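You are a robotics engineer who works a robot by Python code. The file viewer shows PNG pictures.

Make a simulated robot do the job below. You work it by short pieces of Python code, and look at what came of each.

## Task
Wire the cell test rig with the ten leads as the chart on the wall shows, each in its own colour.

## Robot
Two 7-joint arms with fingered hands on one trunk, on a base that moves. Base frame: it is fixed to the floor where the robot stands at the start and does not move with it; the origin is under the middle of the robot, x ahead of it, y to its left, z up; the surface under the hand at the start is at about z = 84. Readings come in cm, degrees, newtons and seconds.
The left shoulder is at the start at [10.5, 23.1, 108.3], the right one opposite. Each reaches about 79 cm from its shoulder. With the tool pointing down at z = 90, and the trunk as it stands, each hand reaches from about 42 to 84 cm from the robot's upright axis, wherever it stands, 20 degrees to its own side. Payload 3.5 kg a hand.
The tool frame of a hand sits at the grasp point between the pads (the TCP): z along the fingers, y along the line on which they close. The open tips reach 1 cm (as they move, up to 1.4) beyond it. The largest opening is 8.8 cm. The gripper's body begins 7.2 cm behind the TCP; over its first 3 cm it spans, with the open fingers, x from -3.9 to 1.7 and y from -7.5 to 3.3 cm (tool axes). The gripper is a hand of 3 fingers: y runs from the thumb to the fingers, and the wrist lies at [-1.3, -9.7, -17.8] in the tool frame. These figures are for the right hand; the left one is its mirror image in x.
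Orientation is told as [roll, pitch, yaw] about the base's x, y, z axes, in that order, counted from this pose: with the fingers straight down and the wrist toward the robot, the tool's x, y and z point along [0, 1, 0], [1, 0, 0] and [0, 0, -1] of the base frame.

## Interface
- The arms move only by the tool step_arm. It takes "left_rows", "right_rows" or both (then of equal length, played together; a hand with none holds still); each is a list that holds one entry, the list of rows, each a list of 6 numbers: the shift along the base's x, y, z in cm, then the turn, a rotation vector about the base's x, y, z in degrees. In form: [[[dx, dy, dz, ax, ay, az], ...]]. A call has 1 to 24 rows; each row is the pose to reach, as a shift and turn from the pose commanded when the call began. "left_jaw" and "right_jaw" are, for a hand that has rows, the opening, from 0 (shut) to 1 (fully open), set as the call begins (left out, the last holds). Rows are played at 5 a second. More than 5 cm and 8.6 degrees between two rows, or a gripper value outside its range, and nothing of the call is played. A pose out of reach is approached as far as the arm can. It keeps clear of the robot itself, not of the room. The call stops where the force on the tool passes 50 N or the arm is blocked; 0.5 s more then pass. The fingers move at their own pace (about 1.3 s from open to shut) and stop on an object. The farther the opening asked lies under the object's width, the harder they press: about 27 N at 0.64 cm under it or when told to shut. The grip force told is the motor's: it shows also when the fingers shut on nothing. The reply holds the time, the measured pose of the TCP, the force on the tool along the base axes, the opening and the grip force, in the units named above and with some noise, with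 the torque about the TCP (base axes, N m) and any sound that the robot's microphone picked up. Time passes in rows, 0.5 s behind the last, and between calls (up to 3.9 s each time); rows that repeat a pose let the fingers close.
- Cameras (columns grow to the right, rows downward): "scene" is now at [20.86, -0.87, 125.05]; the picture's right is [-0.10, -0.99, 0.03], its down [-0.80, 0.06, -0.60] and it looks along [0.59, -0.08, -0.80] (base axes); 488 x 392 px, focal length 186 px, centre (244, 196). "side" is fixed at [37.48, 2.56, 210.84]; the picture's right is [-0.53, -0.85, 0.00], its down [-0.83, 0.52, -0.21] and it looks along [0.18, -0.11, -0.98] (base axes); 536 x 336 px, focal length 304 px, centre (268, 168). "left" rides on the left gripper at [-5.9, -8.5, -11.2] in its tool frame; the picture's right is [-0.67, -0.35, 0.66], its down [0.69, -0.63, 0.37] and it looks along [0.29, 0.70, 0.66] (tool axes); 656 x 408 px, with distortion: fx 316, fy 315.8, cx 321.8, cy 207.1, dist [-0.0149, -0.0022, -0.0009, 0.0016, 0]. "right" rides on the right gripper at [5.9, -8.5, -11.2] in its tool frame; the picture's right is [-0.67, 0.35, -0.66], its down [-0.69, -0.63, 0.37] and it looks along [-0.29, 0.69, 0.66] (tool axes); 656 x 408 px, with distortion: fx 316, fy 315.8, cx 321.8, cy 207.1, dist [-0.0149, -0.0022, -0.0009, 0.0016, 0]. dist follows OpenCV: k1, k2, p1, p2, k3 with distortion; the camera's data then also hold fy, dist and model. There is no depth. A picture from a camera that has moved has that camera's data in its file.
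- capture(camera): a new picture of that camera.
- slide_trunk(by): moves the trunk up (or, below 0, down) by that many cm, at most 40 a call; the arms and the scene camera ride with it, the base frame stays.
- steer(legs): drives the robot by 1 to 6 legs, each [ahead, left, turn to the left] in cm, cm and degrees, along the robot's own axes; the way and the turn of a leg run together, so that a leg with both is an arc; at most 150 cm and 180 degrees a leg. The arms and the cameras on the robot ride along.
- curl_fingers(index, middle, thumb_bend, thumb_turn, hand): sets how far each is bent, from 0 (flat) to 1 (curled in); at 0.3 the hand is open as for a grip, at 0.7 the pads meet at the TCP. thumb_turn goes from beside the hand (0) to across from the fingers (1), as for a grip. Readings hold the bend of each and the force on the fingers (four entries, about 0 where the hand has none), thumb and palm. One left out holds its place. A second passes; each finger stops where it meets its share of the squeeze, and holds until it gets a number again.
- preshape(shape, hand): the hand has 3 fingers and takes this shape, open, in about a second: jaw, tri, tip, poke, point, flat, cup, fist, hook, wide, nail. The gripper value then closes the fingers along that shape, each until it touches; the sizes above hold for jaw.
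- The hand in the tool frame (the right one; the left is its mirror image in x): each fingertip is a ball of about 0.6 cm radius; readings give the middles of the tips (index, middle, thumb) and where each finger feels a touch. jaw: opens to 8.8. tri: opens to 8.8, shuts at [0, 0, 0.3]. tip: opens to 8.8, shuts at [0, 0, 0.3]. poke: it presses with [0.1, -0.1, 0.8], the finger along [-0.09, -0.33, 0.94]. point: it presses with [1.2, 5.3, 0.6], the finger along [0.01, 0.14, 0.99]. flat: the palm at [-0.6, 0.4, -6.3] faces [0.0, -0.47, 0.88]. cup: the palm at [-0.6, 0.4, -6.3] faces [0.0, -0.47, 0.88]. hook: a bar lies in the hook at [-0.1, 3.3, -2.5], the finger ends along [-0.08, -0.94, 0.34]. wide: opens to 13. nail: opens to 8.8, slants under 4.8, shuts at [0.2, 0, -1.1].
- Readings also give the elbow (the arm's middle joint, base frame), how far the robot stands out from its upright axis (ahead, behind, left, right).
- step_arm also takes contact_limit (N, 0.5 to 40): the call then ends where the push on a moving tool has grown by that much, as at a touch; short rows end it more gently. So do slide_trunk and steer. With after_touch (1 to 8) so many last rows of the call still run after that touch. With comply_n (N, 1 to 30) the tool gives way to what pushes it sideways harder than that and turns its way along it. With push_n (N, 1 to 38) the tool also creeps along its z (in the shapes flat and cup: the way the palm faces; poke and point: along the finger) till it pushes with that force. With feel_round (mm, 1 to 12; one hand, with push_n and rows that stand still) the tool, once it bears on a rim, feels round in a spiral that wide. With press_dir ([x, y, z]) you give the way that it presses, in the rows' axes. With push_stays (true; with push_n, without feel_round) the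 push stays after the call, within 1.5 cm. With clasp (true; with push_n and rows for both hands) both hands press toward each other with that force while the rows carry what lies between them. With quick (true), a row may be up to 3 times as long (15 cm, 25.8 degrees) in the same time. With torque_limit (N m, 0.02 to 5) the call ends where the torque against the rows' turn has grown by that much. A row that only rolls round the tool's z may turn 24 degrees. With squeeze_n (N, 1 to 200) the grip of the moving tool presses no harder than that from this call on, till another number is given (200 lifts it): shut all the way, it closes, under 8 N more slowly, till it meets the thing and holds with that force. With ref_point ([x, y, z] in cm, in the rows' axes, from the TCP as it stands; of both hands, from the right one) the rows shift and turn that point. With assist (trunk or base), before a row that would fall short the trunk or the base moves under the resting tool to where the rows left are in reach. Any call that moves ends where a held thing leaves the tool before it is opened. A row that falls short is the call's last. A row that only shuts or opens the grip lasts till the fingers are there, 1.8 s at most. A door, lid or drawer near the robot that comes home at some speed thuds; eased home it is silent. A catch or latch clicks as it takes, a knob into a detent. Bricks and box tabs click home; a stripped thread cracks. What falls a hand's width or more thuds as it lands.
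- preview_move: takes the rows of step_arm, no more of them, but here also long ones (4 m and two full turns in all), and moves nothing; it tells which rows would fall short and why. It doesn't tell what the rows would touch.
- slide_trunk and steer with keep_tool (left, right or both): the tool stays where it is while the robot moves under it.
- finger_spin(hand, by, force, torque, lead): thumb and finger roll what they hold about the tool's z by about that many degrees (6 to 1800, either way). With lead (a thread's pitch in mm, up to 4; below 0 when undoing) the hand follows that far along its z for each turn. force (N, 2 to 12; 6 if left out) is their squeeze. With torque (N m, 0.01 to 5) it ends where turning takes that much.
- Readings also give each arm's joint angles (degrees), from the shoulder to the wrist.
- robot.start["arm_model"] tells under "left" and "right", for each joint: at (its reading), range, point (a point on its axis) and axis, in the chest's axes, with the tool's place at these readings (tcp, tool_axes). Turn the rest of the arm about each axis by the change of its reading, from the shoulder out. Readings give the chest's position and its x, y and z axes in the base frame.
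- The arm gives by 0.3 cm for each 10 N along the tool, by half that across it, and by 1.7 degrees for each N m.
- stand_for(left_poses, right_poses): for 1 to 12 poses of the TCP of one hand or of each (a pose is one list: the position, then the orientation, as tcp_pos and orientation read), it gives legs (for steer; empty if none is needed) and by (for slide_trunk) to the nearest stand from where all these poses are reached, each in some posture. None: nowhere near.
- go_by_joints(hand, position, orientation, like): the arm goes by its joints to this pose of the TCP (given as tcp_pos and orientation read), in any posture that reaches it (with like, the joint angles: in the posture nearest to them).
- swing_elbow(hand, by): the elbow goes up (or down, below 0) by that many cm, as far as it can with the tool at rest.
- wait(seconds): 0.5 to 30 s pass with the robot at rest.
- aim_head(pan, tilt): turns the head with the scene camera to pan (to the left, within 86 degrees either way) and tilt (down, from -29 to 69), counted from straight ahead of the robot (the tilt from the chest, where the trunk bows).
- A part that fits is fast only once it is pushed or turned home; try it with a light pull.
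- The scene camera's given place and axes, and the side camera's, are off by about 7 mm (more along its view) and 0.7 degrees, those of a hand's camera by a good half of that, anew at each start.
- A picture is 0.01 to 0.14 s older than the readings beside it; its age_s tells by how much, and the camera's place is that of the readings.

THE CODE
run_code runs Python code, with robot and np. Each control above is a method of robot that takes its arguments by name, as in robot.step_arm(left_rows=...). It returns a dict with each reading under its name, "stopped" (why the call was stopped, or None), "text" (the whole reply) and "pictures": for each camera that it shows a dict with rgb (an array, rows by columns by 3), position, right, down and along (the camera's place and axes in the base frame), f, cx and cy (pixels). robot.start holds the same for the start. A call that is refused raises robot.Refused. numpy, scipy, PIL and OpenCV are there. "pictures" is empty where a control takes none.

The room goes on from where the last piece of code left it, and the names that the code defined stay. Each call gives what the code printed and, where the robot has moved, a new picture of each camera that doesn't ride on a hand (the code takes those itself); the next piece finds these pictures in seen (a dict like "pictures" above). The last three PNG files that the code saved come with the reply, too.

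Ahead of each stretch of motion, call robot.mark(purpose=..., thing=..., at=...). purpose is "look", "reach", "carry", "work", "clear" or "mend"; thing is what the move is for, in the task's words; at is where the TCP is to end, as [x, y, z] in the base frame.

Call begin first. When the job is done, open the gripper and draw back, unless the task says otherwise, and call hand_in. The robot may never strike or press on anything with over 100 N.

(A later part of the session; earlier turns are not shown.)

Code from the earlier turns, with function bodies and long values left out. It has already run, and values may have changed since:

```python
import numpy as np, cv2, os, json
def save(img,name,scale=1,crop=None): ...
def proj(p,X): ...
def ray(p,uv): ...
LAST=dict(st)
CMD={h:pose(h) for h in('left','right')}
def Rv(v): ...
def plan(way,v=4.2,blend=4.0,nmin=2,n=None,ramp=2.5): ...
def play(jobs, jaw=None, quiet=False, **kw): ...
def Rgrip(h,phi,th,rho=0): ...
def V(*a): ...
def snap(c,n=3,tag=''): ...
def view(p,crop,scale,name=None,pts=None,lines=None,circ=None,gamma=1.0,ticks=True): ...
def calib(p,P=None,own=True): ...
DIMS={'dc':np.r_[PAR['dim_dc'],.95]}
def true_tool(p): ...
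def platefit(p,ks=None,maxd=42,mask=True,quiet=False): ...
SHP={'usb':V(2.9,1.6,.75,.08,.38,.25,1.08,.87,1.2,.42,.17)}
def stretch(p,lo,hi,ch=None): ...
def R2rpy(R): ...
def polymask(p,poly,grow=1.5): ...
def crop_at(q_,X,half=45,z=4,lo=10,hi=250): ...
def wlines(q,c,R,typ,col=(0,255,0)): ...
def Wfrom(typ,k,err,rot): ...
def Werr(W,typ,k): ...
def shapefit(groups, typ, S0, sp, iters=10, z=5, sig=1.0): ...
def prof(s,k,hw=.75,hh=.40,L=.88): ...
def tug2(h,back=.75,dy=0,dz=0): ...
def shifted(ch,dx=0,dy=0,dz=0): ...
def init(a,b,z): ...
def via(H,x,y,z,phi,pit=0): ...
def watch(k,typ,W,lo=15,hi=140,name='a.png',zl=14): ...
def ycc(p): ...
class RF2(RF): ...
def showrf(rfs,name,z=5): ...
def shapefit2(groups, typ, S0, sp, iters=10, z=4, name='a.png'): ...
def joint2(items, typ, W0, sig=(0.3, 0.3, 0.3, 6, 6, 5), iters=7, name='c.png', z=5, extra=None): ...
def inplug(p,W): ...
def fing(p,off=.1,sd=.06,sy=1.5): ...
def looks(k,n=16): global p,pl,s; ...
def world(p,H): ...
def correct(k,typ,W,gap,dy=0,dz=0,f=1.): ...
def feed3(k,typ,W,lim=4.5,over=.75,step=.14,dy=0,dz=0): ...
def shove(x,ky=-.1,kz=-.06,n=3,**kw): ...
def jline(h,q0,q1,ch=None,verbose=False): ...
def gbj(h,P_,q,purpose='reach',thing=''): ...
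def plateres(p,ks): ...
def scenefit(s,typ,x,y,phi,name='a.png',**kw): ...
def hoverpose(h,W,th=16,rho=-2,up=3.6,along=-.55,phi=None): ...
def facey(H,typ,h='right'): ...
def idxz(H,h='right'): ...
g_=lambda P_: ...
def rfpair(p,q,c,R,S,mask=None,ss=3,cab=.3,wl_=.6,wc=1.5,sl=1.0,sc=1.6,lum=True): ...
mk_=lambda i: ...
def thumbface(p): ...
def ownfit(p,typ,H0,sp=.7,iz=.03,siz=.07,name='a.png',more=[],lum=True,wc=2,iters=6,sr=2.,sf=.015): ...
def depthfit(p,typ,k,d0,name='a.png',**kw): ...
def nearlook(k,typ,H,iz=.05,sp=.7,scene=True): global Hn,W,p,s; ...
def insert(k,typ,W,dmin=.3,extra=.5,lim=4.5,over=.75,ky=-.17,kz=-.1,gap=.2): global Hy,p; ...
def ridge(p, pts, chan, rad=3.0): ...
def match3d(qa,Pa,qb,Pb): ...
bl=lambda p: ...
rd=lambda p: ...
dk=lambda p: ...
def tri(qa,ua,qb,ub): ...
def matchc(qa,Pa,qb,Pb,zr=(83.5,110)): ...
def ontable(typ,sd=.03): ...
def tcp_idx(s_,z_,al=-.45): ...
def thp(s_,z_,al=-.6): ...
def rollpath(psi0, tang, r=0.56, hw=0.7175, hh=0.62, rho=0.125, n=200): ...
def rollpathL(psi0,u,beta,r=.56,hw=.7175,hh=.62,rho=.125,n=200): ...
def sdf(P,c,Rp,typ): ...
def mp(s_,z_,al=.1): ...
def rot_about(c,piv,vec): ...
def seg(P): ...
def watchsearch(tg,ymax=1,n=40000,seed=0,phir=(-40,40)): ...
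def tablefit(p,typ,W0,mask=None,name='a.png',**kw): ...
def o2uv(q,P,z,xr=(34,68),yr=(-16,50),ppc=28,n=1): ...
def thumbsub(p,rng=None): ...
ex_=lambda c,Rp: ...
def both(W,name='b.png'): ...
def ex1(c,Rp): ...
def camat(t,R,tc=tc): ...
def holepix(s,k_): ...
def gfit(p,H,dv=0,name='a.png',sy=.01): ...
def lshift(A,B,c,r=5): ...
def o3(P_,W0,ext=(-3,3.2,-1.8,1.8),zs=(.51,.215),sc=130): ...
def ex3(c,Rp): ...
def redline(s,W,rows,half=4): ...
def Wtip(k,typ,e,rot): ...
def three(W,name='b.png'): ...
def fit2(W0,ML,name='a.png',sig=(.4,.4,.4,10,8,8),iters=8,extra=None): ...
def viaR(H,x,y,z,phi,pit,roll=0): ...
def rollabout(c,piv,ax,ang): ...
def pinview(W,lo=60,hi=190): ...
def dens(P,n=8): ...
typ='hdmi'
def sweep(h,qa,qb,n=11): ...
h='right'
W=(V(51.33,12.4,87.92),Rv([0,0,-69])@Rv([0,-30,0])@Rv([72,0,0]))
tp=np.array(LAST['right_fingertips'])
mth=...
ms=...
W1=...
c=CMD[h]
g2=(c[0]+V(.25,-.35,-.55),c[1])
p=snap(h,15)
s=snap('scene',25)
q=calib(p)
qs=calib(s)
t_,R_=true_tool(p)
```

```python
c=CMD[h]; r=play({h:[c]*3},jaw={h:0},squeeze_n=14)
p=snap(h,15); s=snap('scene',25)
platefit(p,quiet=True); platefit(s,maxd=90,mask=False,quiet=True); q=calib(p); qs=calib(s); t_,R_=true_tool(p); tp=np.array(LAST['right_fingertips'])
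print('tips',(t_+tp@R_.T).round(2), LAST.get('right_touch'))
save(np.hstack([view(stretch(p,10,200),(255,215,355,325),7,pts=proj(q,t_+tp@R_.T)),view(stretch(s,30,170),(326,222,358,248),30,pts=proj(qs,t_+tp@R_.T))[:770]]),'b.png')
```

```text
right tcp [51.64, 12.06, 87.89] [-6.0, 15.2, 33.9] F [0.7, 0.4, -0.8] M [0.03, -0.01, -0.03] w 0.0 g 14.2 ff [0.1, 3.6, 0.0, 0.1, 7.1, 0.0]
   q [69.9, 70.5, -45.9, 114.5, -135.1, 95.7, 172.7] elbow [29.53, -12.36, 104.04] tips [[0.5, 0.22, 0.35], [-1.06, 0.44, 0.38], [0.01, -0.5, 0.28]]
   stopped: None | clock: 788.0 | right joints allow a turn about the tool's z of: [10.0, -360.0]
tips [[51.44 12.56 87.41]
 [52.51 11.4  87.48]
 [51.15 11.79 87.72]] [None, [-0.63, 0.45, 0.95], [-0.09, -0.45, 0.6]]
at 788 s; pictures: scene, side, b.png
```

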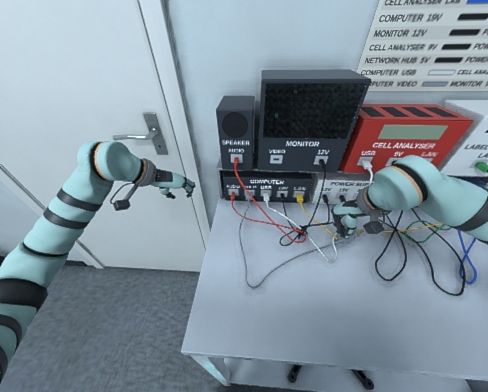

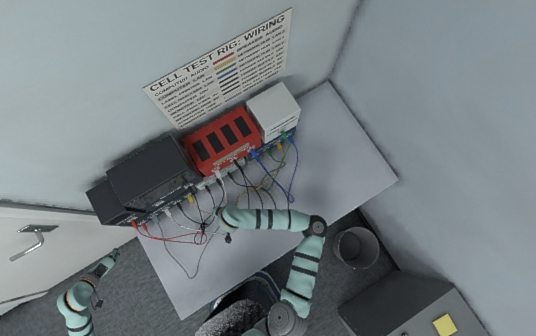

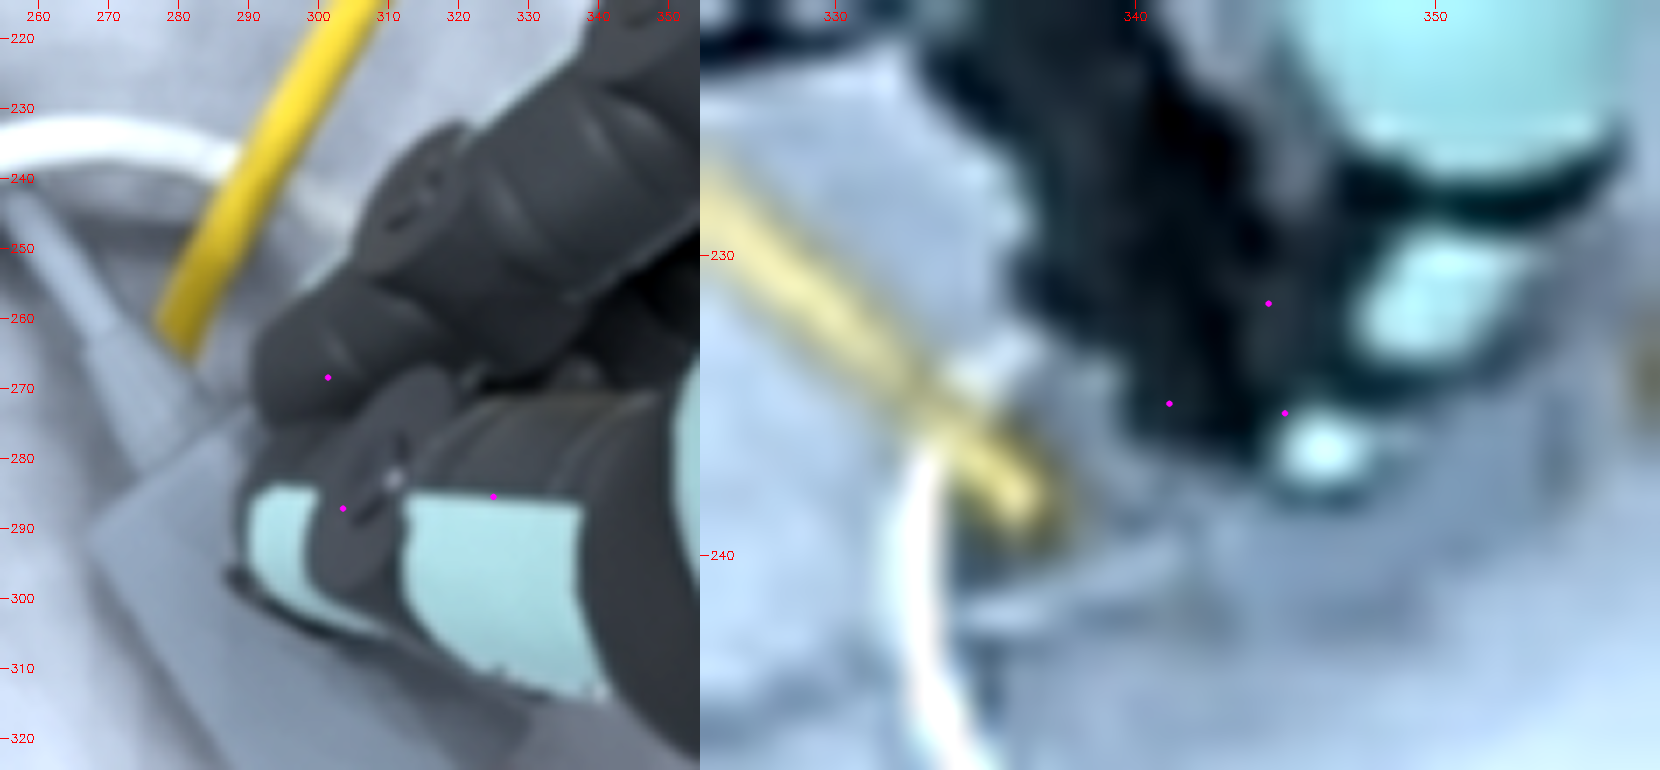

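```python
p=snap(h,30); platefit(p,quiet=True); q=calib(p)
W2=(V(51.0,11.2,86.6),Rv([0,0,-78])@Rv([0,-20,0])@Rv([40,0,0]))
save(np.hstack([view(stretch(p,10,200),(225,225,375,375),6),view(stretch(s,30,170),(322,218,367,263),20)]),'b.png')
sd=snap('side',30); view(stretch(sd,40,170),(195,190,255,245),18,'a.png')
```

```text
at 788 s; pictures: b.png, a.png
```

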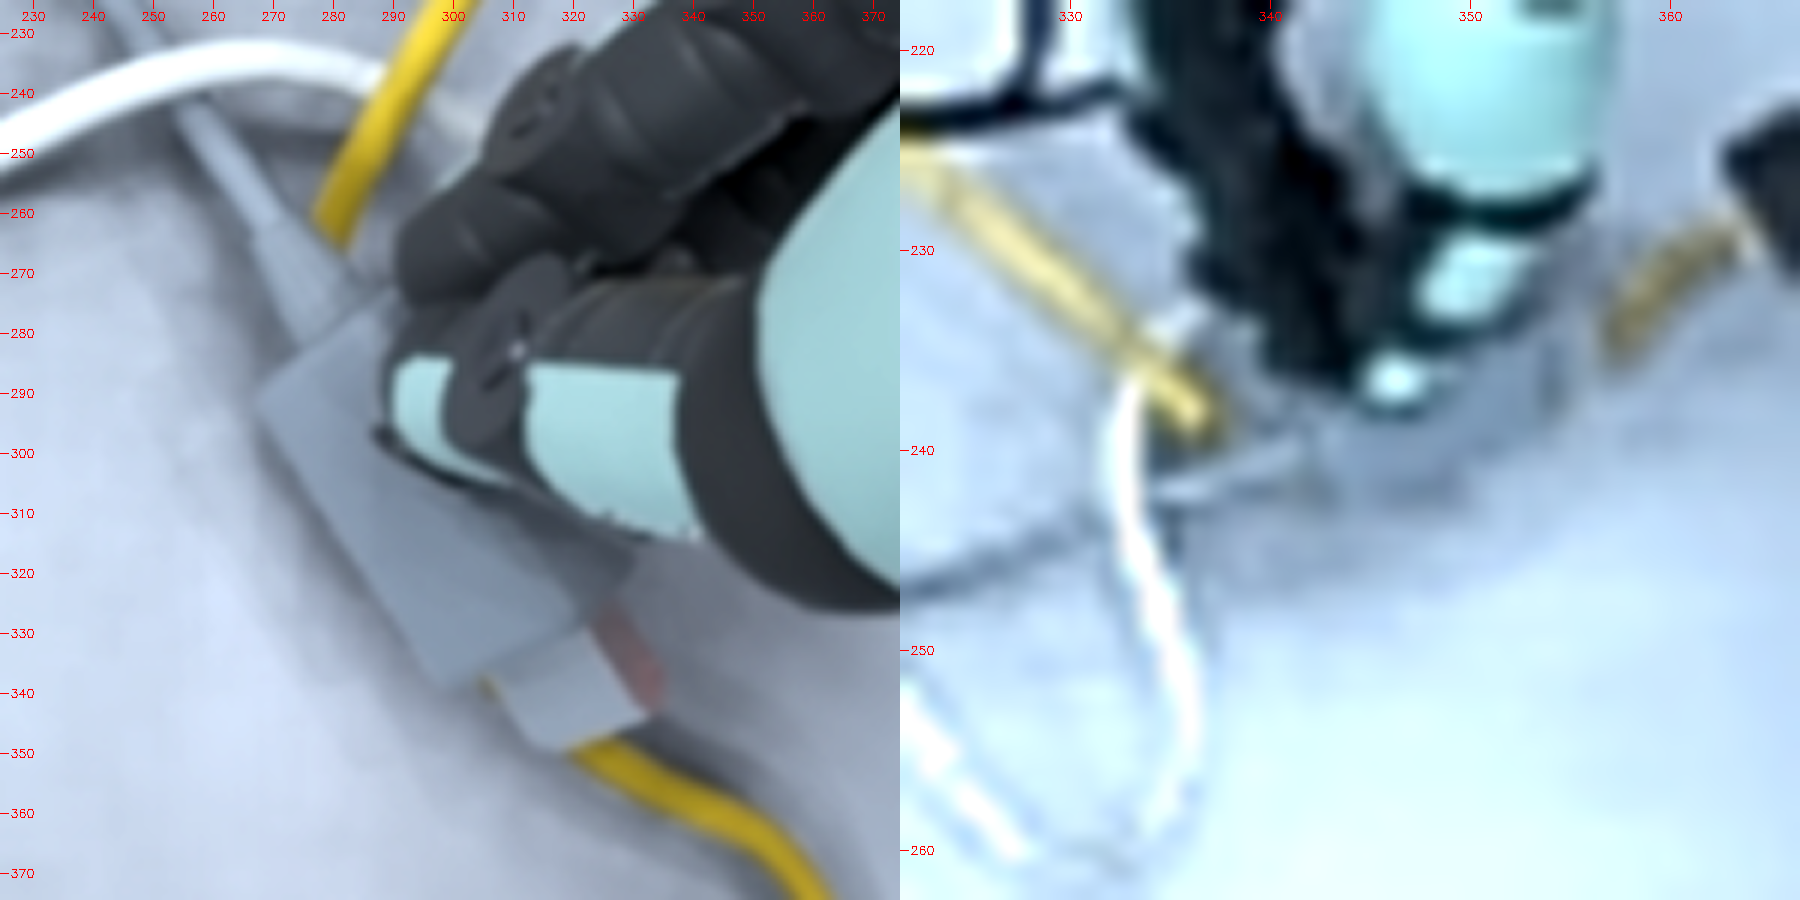

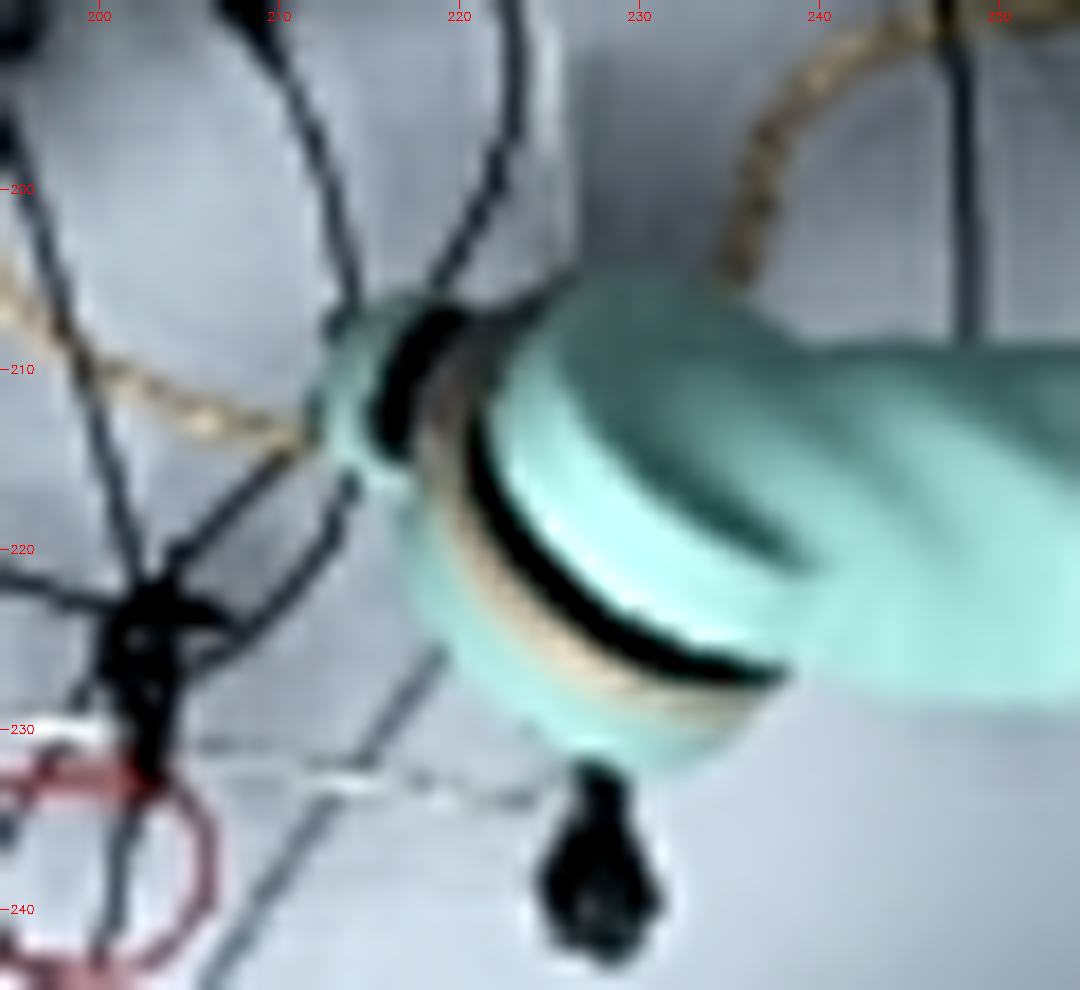

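```python
from scipy.optimize import least_squares
S_=SHP['hdmi']; print(S_, DIMS['hdmi'])
a_,b_,c_=np.array(DIMS['hdmi'][:3])/2-0.04
# seen corners: top broad face rear-right, rear-left(top edge), front-right, front-left, front-left-under
X=np.array([(-a_,-b_,c_),(-a_,b_,c_),(a_,-b_,c_),(a_,b_,c_),(a_,b_,-c_)])
U=np.array([(267.5,290.5),(286.5,276.5),(298,339),(320.5,327),(331,317)])
def res(x):
    R_=Rv([0,0,x[5]])@Rv([0,x[4],0])@Rv([x[3],0,0]); return (proj(q,x[:3]+X@R_.T)-U).ravel()
o=least_squares(res,[51.2,11,86,50,-15,-75]); print(o.x.round(2),np.abs(o.fun).max().round(1))
x=o.x; W2=(x[:3],Rv([0,0,x[5]])@Rv([0,x[4],0])@Rv([x[3],0,0]))
mth=polymask(p,[(286,297),(289,275),(290,262),(305,250),(375,250),(375,330),(340,316),(320,312),(298,305)],1.5)
ms=polymask(s,[(335,218),(356,218),(356,230),(350,236),(345,238),(339,236),(335,231)],.8)
W2=joint2([(p,mth,dict(sl=1.0,wl_=.4,wc=2))],typ,W2,sig=(.4,.4,.4,8,8,8),name='a.png',iters=8); print(W2[0],R2rpy(W2[1]))
print('tips in plug',((t_+tp@R_.T-W2[0])@W2[1]).round(2))
save(np.hstack([view(stretch(p,10,200),(225,225,375,375),6,lines=wlines(q,*W2,typ)),view(stretch(s,30,170),(322,218,367,263),20,lines=wlines(qs,*W2,typ))]),'b.png')
```

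```text
[2.94 1.95 1.02 0.11 0.4  0.27 1.02 1.   1.4  0.43 0.17] [2.94 1.95 1.02 1.  ]
[ 51.76  10.57  85.96  73.9  -22.23 -77.02] 0.3
change [ 0.06 -0.02  0.03 -0.36  7.52 -7.47] +- [0.01 0.03 0.02 0.41 0.39 0.46] tip sd [0.03 0.02] rms [4.2]
[51.74 10.5  85.97] [ 71.95 -12.87 -71.79]
tips in plug [[-1.67  1.88  0.24]
 [-0.26  1.85 -0.46]
 [-0.98  1.87  0.77]]
at 788 s; pictures: a.png, b.png
```

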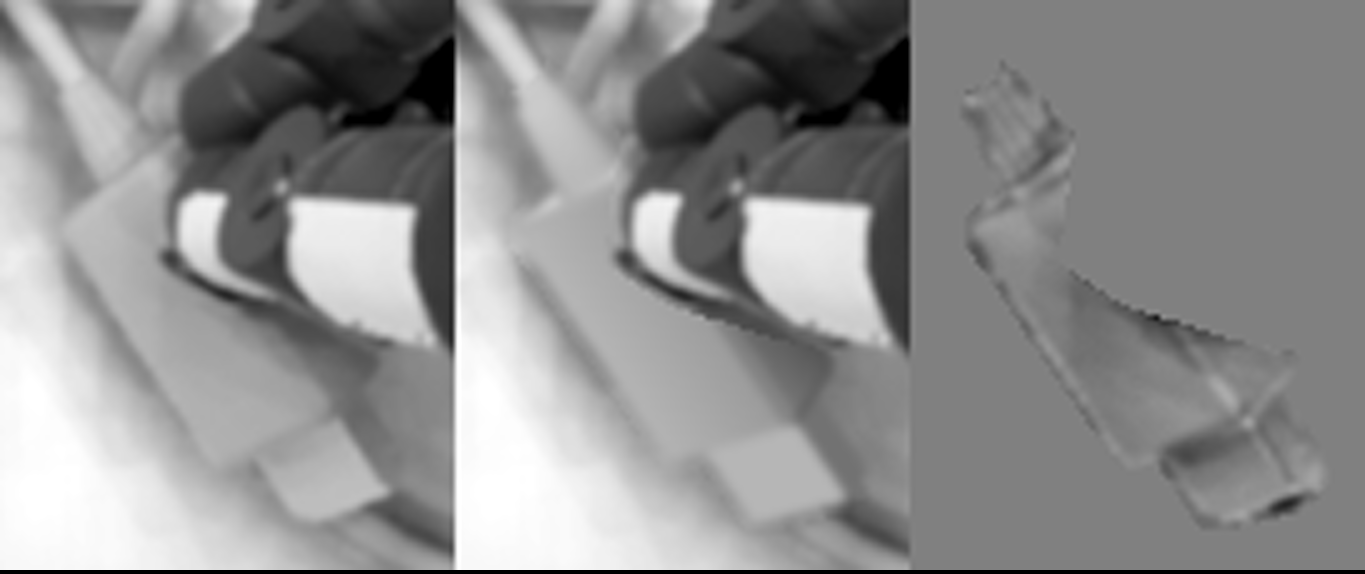

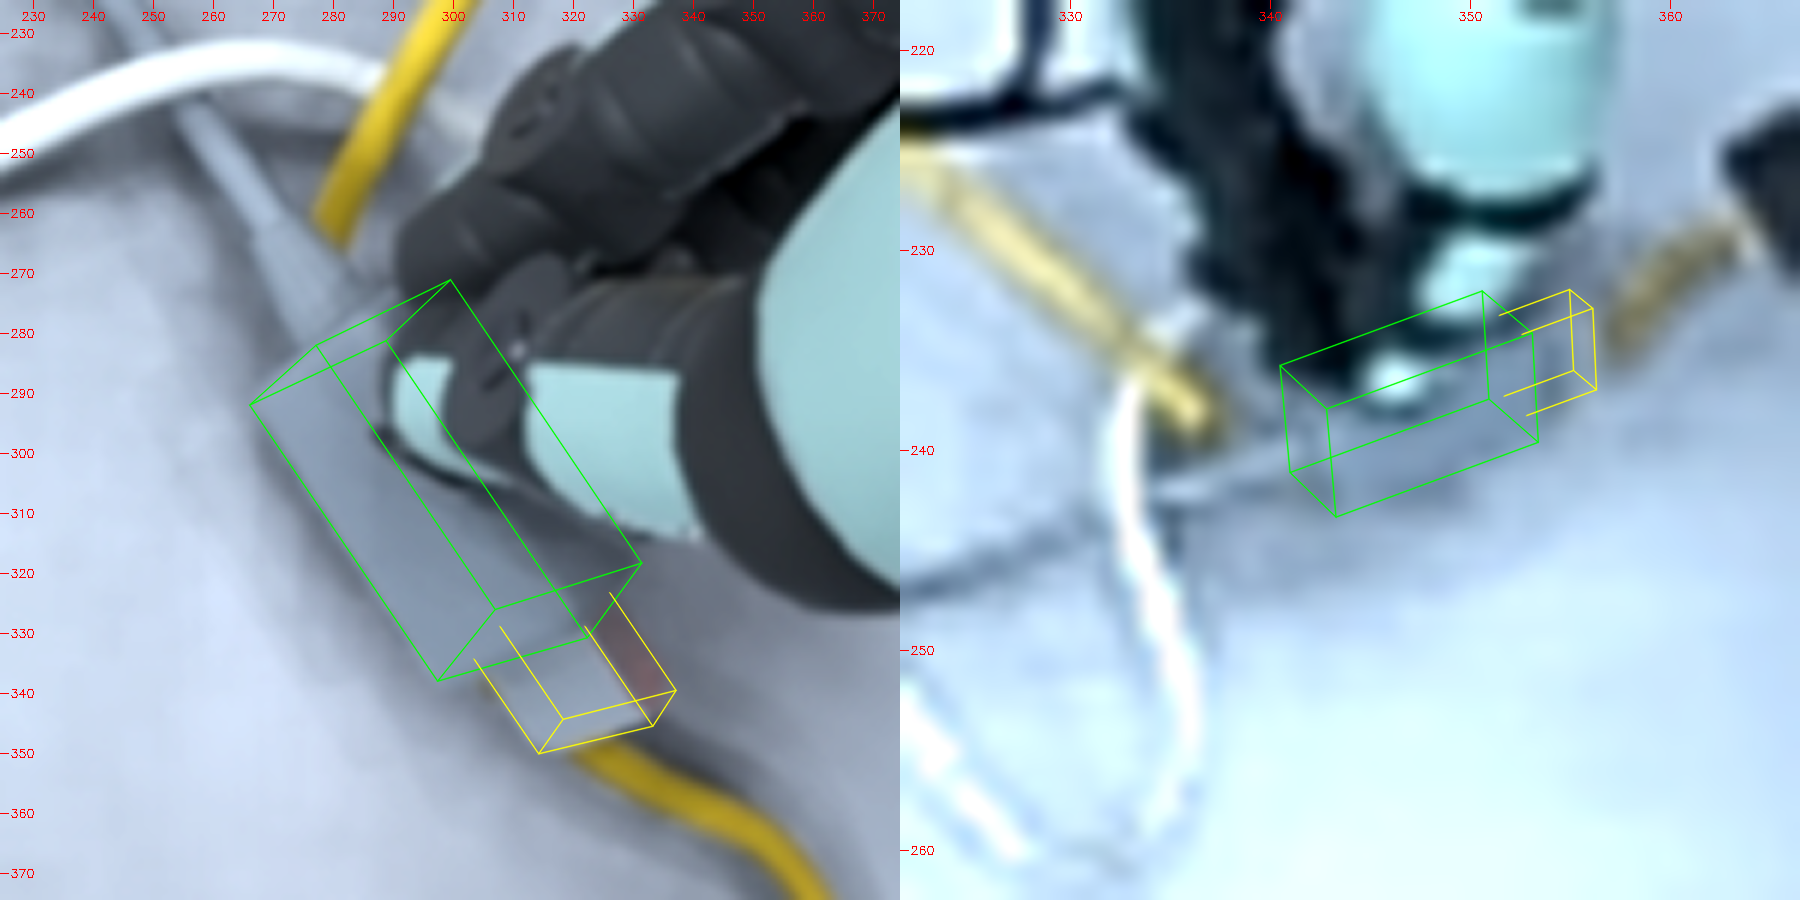

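```python
W=(V(51.75,10.55,85.97),Rv([0,0,-74])@Rv([0,-17,0])@Rv([73,0,0]))
off=CMD[h][0]-true_tool(p)[0]; print(off)
Rg=Rgrip(h,-59,4,13)
g=W[0]+W[1]@V(-.05,-.1,0)-Rg@V(-.1,-.08,.3)+off
hov=(g+V(0,0,2.3),Rg); print(hov[0]); 
ps=plan([CMD[h],hov],nmin=4,v=1,ramp=1.5)
robot.mark(purpose='mend',thing='grey plug: pinch it again, lower',at=[round(float(x),1) for x in g])
r=play({h:ps},jaw={h:.28})
pH=p=snap(h,20); s=snap('scene',25)
platefit(p,quiet=True); platefit(s,maxd=90,mask=False,quiet=True); q=calib(p); qs=calib(s); t_,R_=true_tool(p); tp=np.array(LAST['right_fingertips'])
save(np.hstack([view(stretch(p,10,200),(225,205,375,355),6,lines=wlines(q,*W,typ)),view(stretch(s,30,170),(322,218,367,263),20,lines=wlines(qs,*W,typ))]),'b.png')
```

```text
[ 0.13  0.11 -0.17]
[51.91 10.85 88.26]
right tcp [51.73, 10.74, 88.33] [-4.2, 13.1, 30.5] F [0.3, 0.6, 0.4] M [0.02, 0.01, -0.02] w 2.45 g 0.1 ff [0.1, 0.0, 0.0, 0.0, 0.0, 0.0]
   q [64.8, 71.4, -39.1, 114.5, -135.4, 96.2, 173.3] elbow [28.18, -13.29, 103.04] tips [[0.44, 1.85, 0.31], [-0.9, 1.78, 0.25], [0.03, -1.92, 0.22]]
   stopped: None | clock: 789.2 | right joints allow a turn about the tool's z of: [10.0, -360.0]
at 789 s; pictures: scene, side, b.png
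```

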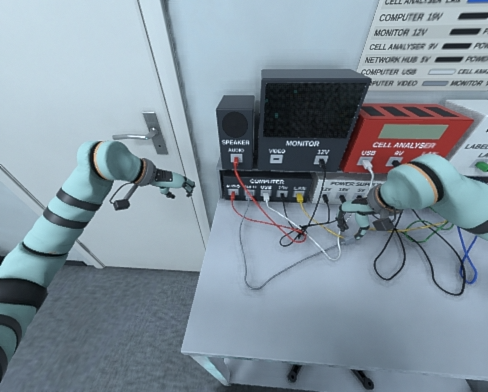

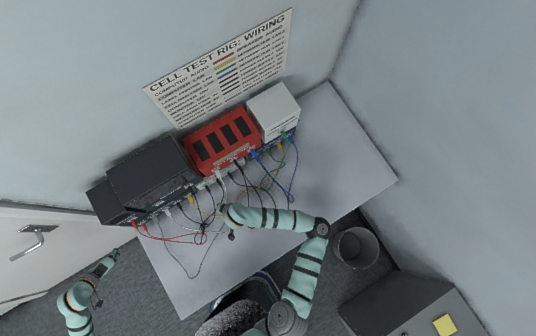

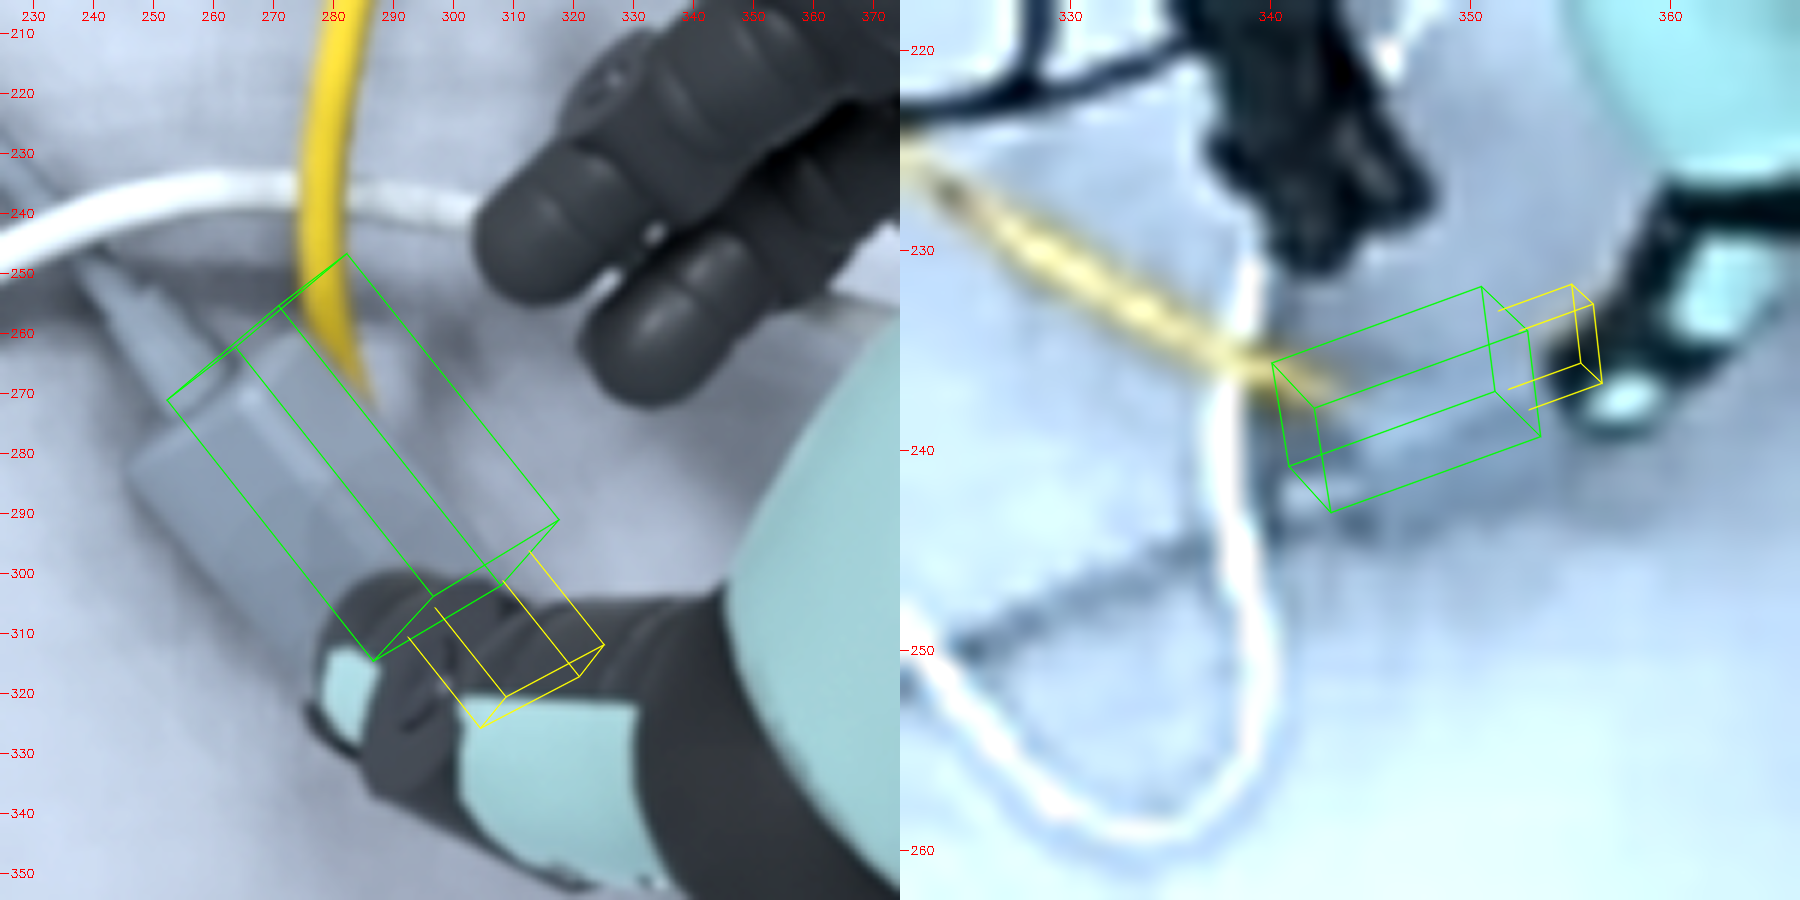

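```python
mth=polymask(p,[(275,320),(278,308),(288,299),(305,300),(315,304),(345,302),(350,360),(300,350)],1.5)
ms=polymask(s,[(353,236),(358,228),(368,226),(366,238),(356,240)],.8)|polymask(s,[(335,218),(345,218),(348,229),(341,232),(336,226)],.8)
for dz in (0,.5):
    d=ray(q,(281,294))[0]; X=q['position']+d*((85.3+dz-q['position'][2])/d[2])
    W3=joint2([(p,mth,dict(sl=1.0,wl_=.4,wc=2))],typ,(X,Rv([0,0,-72])@Rv([0,-8,0])@Rv([75,0,0])),sig=(.4,.4,.4,8,8,8),name='a.png',iters=9); print(W3[0],R2rpy(W3[1]))
    cs=np.array([(i*1.47,j*.975,l*.51) for i in(-1,1) for j in(-1,1) for l in(-1,1)]); print('lowest',(W3[0]+cs@W3[1].T)[:,2].round(2))
save(np.hstack([view(stretch(p,10,200),(225,205,375,355),6,lines=wlines(q,*W3,typ)),view(stretch(s,30,170),(322,218,367,263),20,lines=wlines(qs,*W3,typ))]),'b.png')
save(p,'c.png',2)
```

```text
change [-0.25  0.34  0.31 -2.22 -0.54  6.25] +- [0.01 0.03 0.02 0.44 0.52 0.56] tip sd [0.04 0.04] rms [2.6]
[51.4  10.06 85.67] [ 72.53 -14.15 -70.75]
lowest [84.26 84.55 86.06 86.36 84.98 85.27 86.78 87.08]
change [-0.17  0.14  0.15 -1.28  0.28  5.49] +- [0.01 0.04 0.03 0.44 0.53 0.6 ] tip sd [0.05 0.04] rms [2.8]
[51.28 10.12 85.95] [ 73.39 -13.21 -70.21]
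lowest [84.56 84.84 86.38 86.66 85.23 85.52 87.05 87.34]
at 789 s; pictures: a.png, b.png, c.png
```

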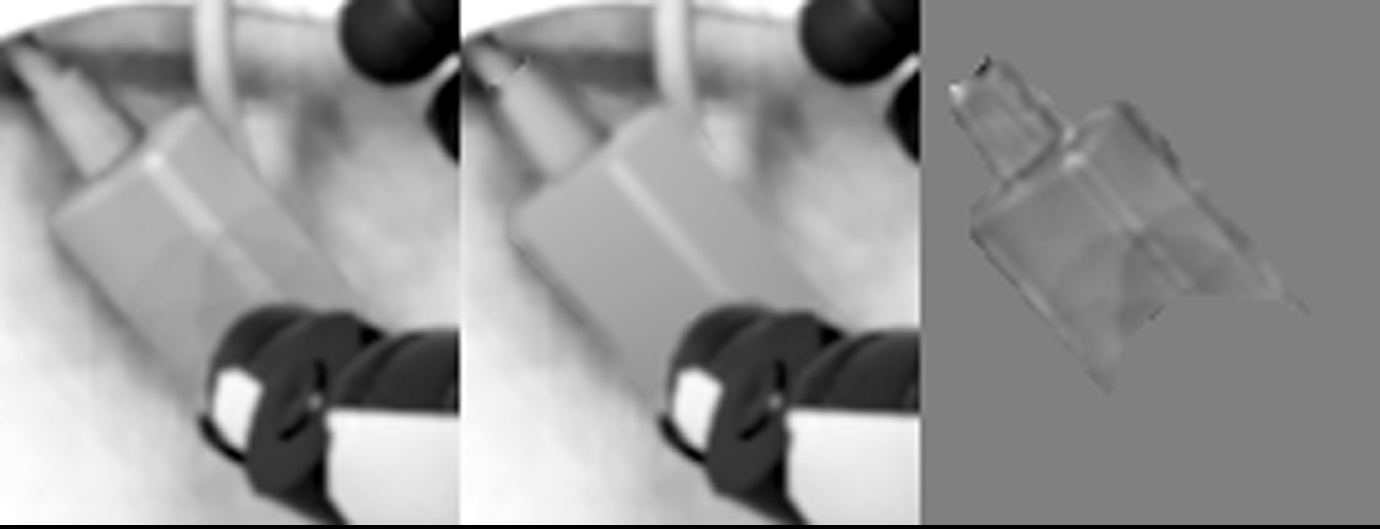

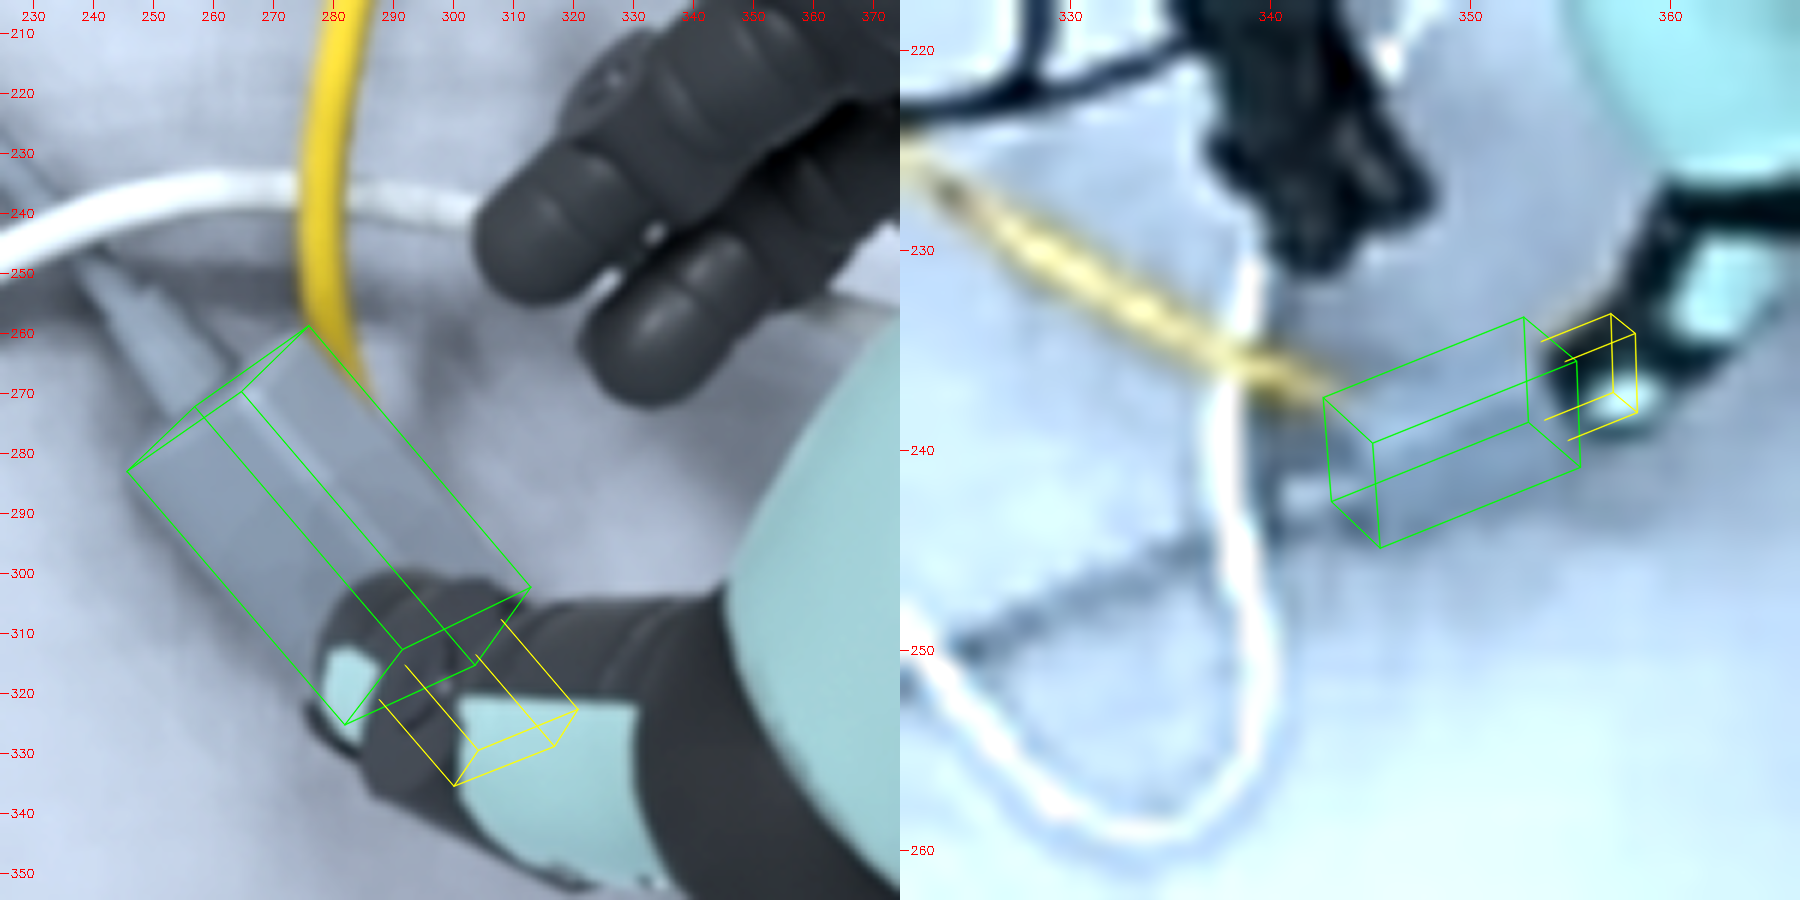

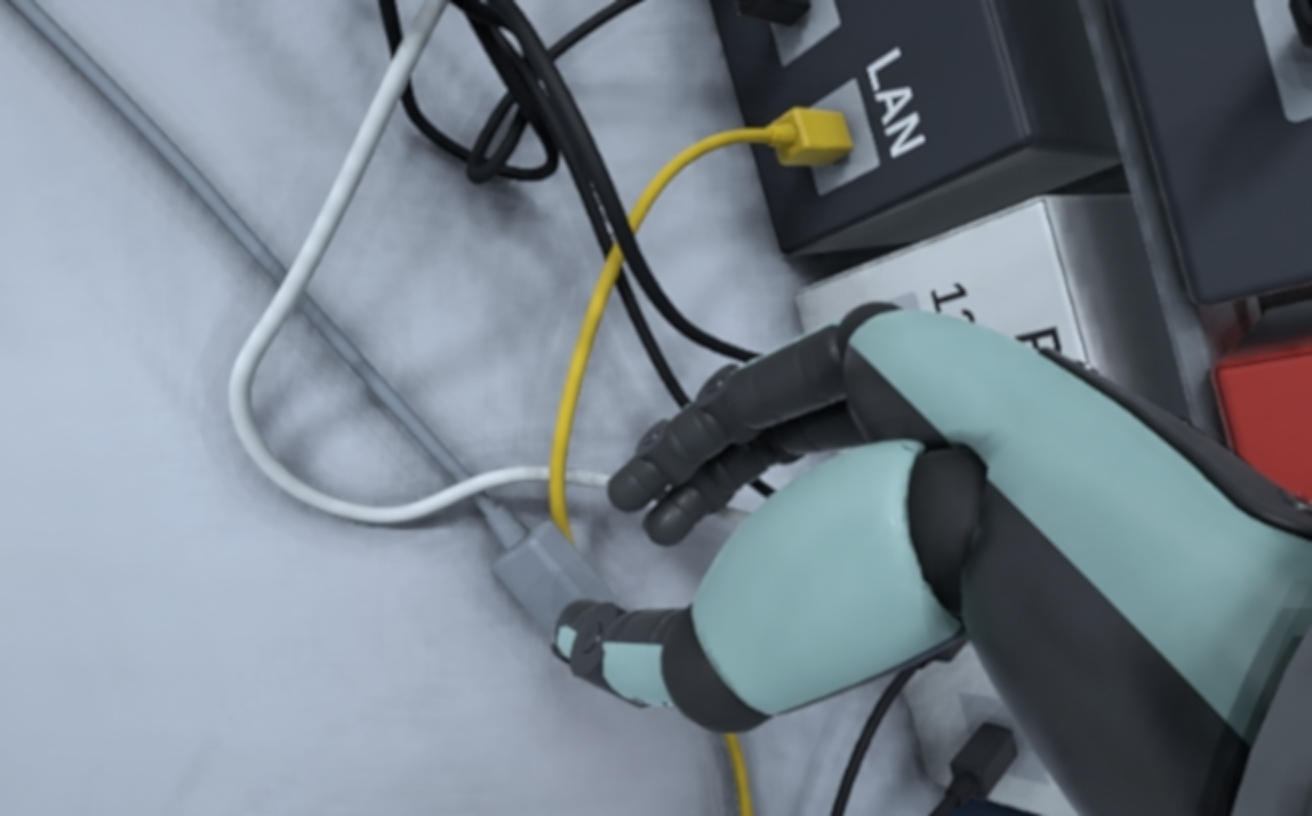

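```python
W=(V(51.42,10.05,85.63),Rv([0,0,-70.7])@Rv([0,-14,0])@Rv([72.5,0,0]))
off=CMD[h][0]-true_tool(p)[0]
Rg=Rgrip(h,-60,4,12)
g=W[0]+W[1]@V(.12,.05,.33)-Rg@V(-.1,-.08,.3)+off
tp2=np.array([[.49,1.63,.35],[-.92,1.62,.25],[0,-1.78,.22]])
print('tips in plug',(((g-off)+tp2@Rg.T-W[0])@W[1]).round(2),((g-off)+tp2@Rg.T).round(2))
ps=plan([CMD[h],(g+W[1][:,1]*1.9,Rg),(g,Rg)],blend=.8,v=1.0,ramp=1.5)
r=play({h:ps},jaw={h:.245})
p=snap(h,15); s=snap('scene',20)
platefit(p,quiet=True); platefit(s,maxd=90,mask=False,quiet=True); q=calib(p); qs=calib(s); t_,R_=true_tool(p); tp=np.array(LAST['right_fingertips'])
print('tips in plug',((t_+tp@R_.T-W[0])@W[1]).round(2))
save(np.hstack([view(stretch(p,10,200),(225,205,375,355),6,lines=wlines(q,*W,typ)),view(stretch(s,30,170),(322,218,367,263),20,lines=wlines(qs,*W,typ))]),'b.png')
```

```text
tips in plug [[-0.84  0.3  -1.18]
 [ 0.53  0.25 -1.5 ]
 [ 0.42 -0.1   2.  ]] [[52.3  11.21 85.36]
 [53.03 10.01 85.55]
 [49.68  9.14 86.23]]
right tcp [51.1, 10.04, 86.05] [-4.2, 12.0, 29.6] F [0.4, -0.2, 1.0] M [0.0, -0.1, -0.04] w 2.25 g 0.1 ff [0.0, 0.0, 0.0, 0.0, 0.0, 0.0]
   q [56.6, 69.6, -33.2, 116.5, -140.2, 96.2, 173.1] elbow [26.94, -13.77, 100.24] tips [[0.53, 1.59, 0.32], [-0.92, 1.7, 0.29], [0.01, -1.68, 0.09]]
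   stopped: None | clock: 790.4 | right joints allow a turn about the tool's z of: [10.0, -360.0]
tips in plug [[-0.84  0.32 -1.07]
 [ 0.55  0.22 -1.52]
 [ 0.42  0.05  1.99]]
at 790 s; pictures: scene, side, b.png
```

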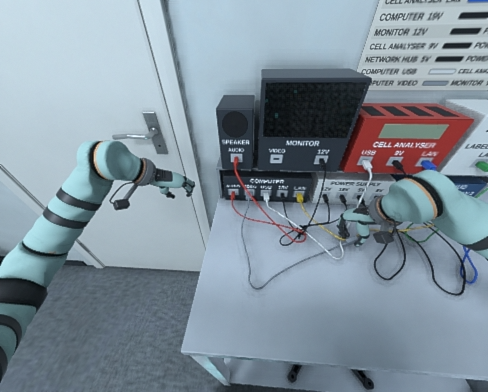

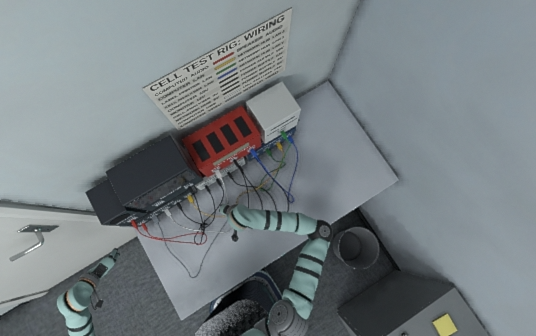

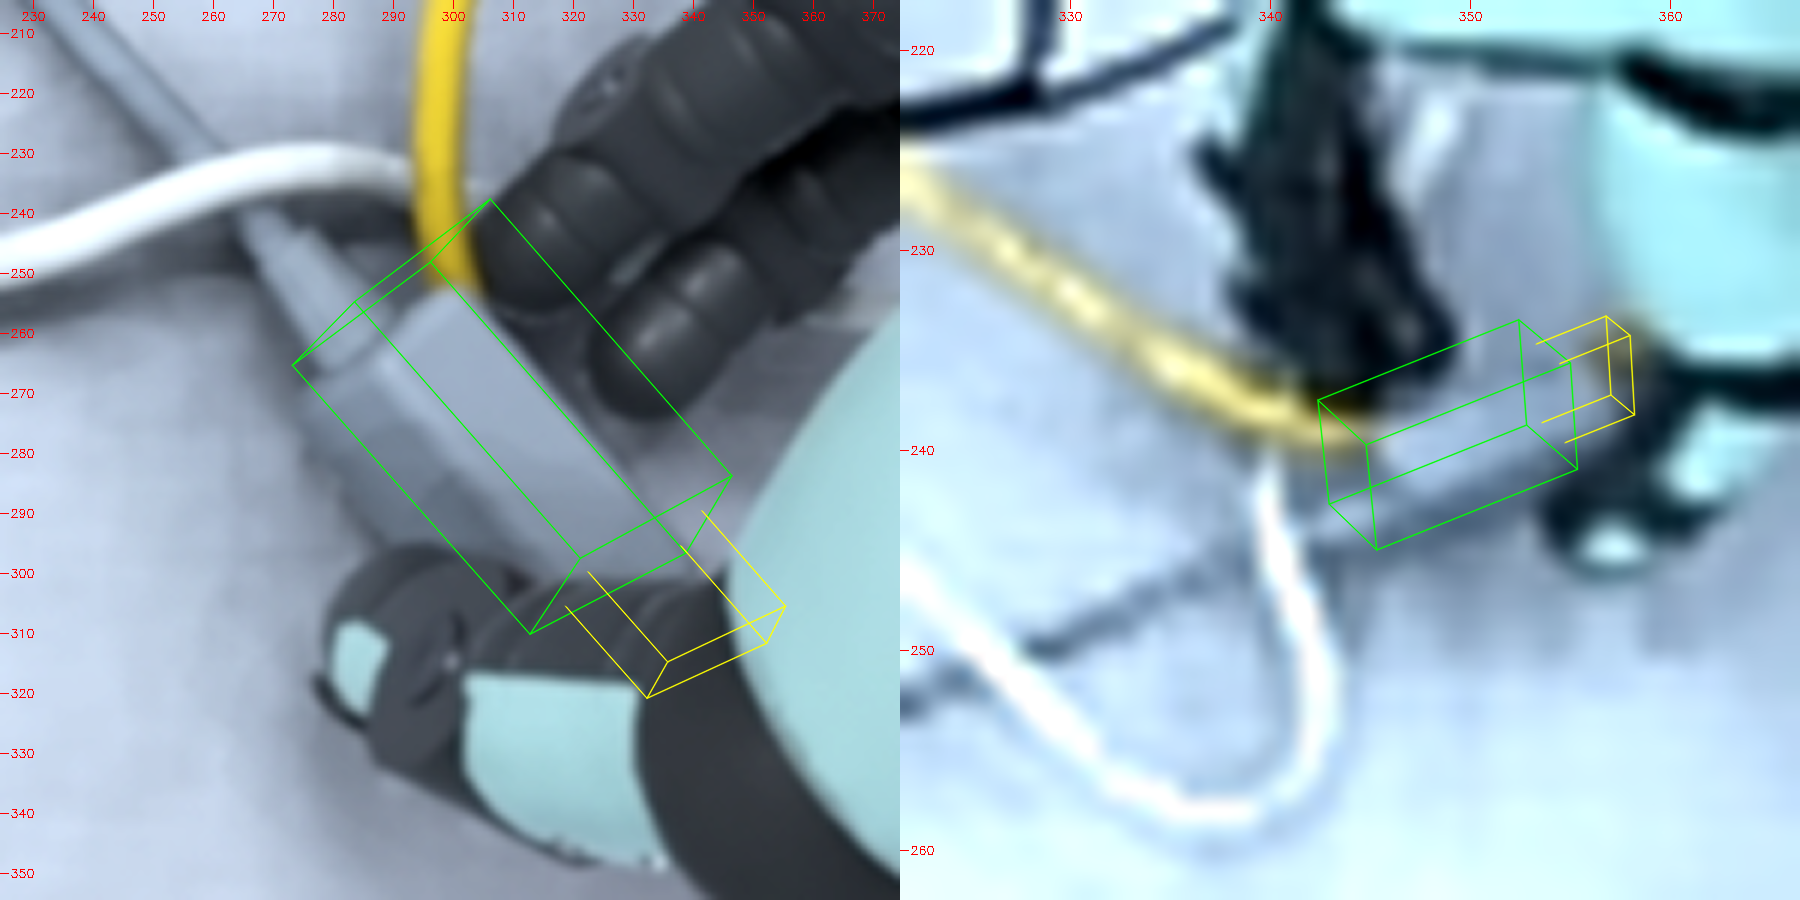

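```python
p=snap(h,30); platefit(p,quiet=True); q=calib(p)
mth=polymask(p,[(275,320),(278,304),(288,295),(305,297),(315,301),(345,300),(350,360),(300,350)],1.5)|polymask(p,[(302,246),(310,233),(340,210),(375,240),(345,268),(335,275),(323,268),(322,257),(310,258)],1.)
d=ray(q,(303,284))[0]; X=q['position']+d*((85.25-q['position'][2])/d[2])
W3=joint2([(p,mth,dict(sl=1.0,wl_=.4,wc=2))],typ,(X,Rv([0,0,-70])@Rv([0,-3,0])@Rv([90,0,0])),sig=(.3,.1,.3,6,6,6),name='a.png',iters=9); print(W3[0],R2rpy(W3[1]))
print('lowest',(W3[0]+cs@W3[1].T)[:,2].round(2)); print('tips in plug',((t_+tp@R_.T-W3[0])@W3[1]).round(2))
I=p['rgb'].astype(float); Yn=(I[...,0]+I[...,1])/2-I[...,2]; Yn=Yn-np.median(Yn[100:260,230:330])
def wid(v,u0):
    r_=Yn[v,u0-12:u0+13]; m=r_.max(); i=np.argmax(r_); xs=np.linspace(0,24,241); y=np.interp(xs,np.arange(25),r_); ok=xs[y>m/2]; return round(u0-12+ok.mean(),1),round(ok.max()-ok.min(),2),round(m)
u=300
for v in range(250,100,-10):
    o=wid(v,int(u)); u=o[0]; print(v,o)
view(p,(240,60,440,330),5,'b.png',lines=wlines(q,*W3,typ))
```

```text
change [ 0.06  0.12  0.05 -5.78  1.34  3.43] +- [0.01 0.02 0.01 0.36 0.39 0.61] tip sd [0.03 0.02] rms [4.2]
[51.13  9.61 85.37] [ 84.1   -6.35 -68.48]
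lowest [84.19 84.3  86.12 86.23 84.52 84.62 86.45 86.55]
tips in plug [[-1.05  0.32 -1.56]
 [ 0.36  0.31 -1.9 ]
 [-0.02  0.84  1.55]]
250 (np.float64(299.8), np.float64(8.5), 108)
240 (np.float64(297.7), np.float64(8.0), 132)
230 (np.float64(297.4), np.float64(7.3), 144)
220 (np.float64(297.8), np.float64(7.3), 148)
210 (np.float64(298.6), np.float64(7.5), 150)
200 (np.float64(300.5), np.float64(7.6), 150)
190 (np.float64(302.7), np.float64(7.8), 154)
180 (np.float64(305.2), np.float64(7.7), 150)
170 (np.float64(308.0), np.float64(8.0), 150)
160 (np.float64(310.9), np.float64(8.0), 150)
150 (np.float64(314.0), np.float64(7.9), 146)
140 (np.float64(317.4), np.float64(8.1), 144)
130 (np.float64(320.8), np.float64(7.9), 142)
120 (np.float64(324.6), np.float64(8.0), 146)
110 (np.float64(328.9), np.float64(9.0), 149)
at 790 s; pictures: a.png, b.png
```

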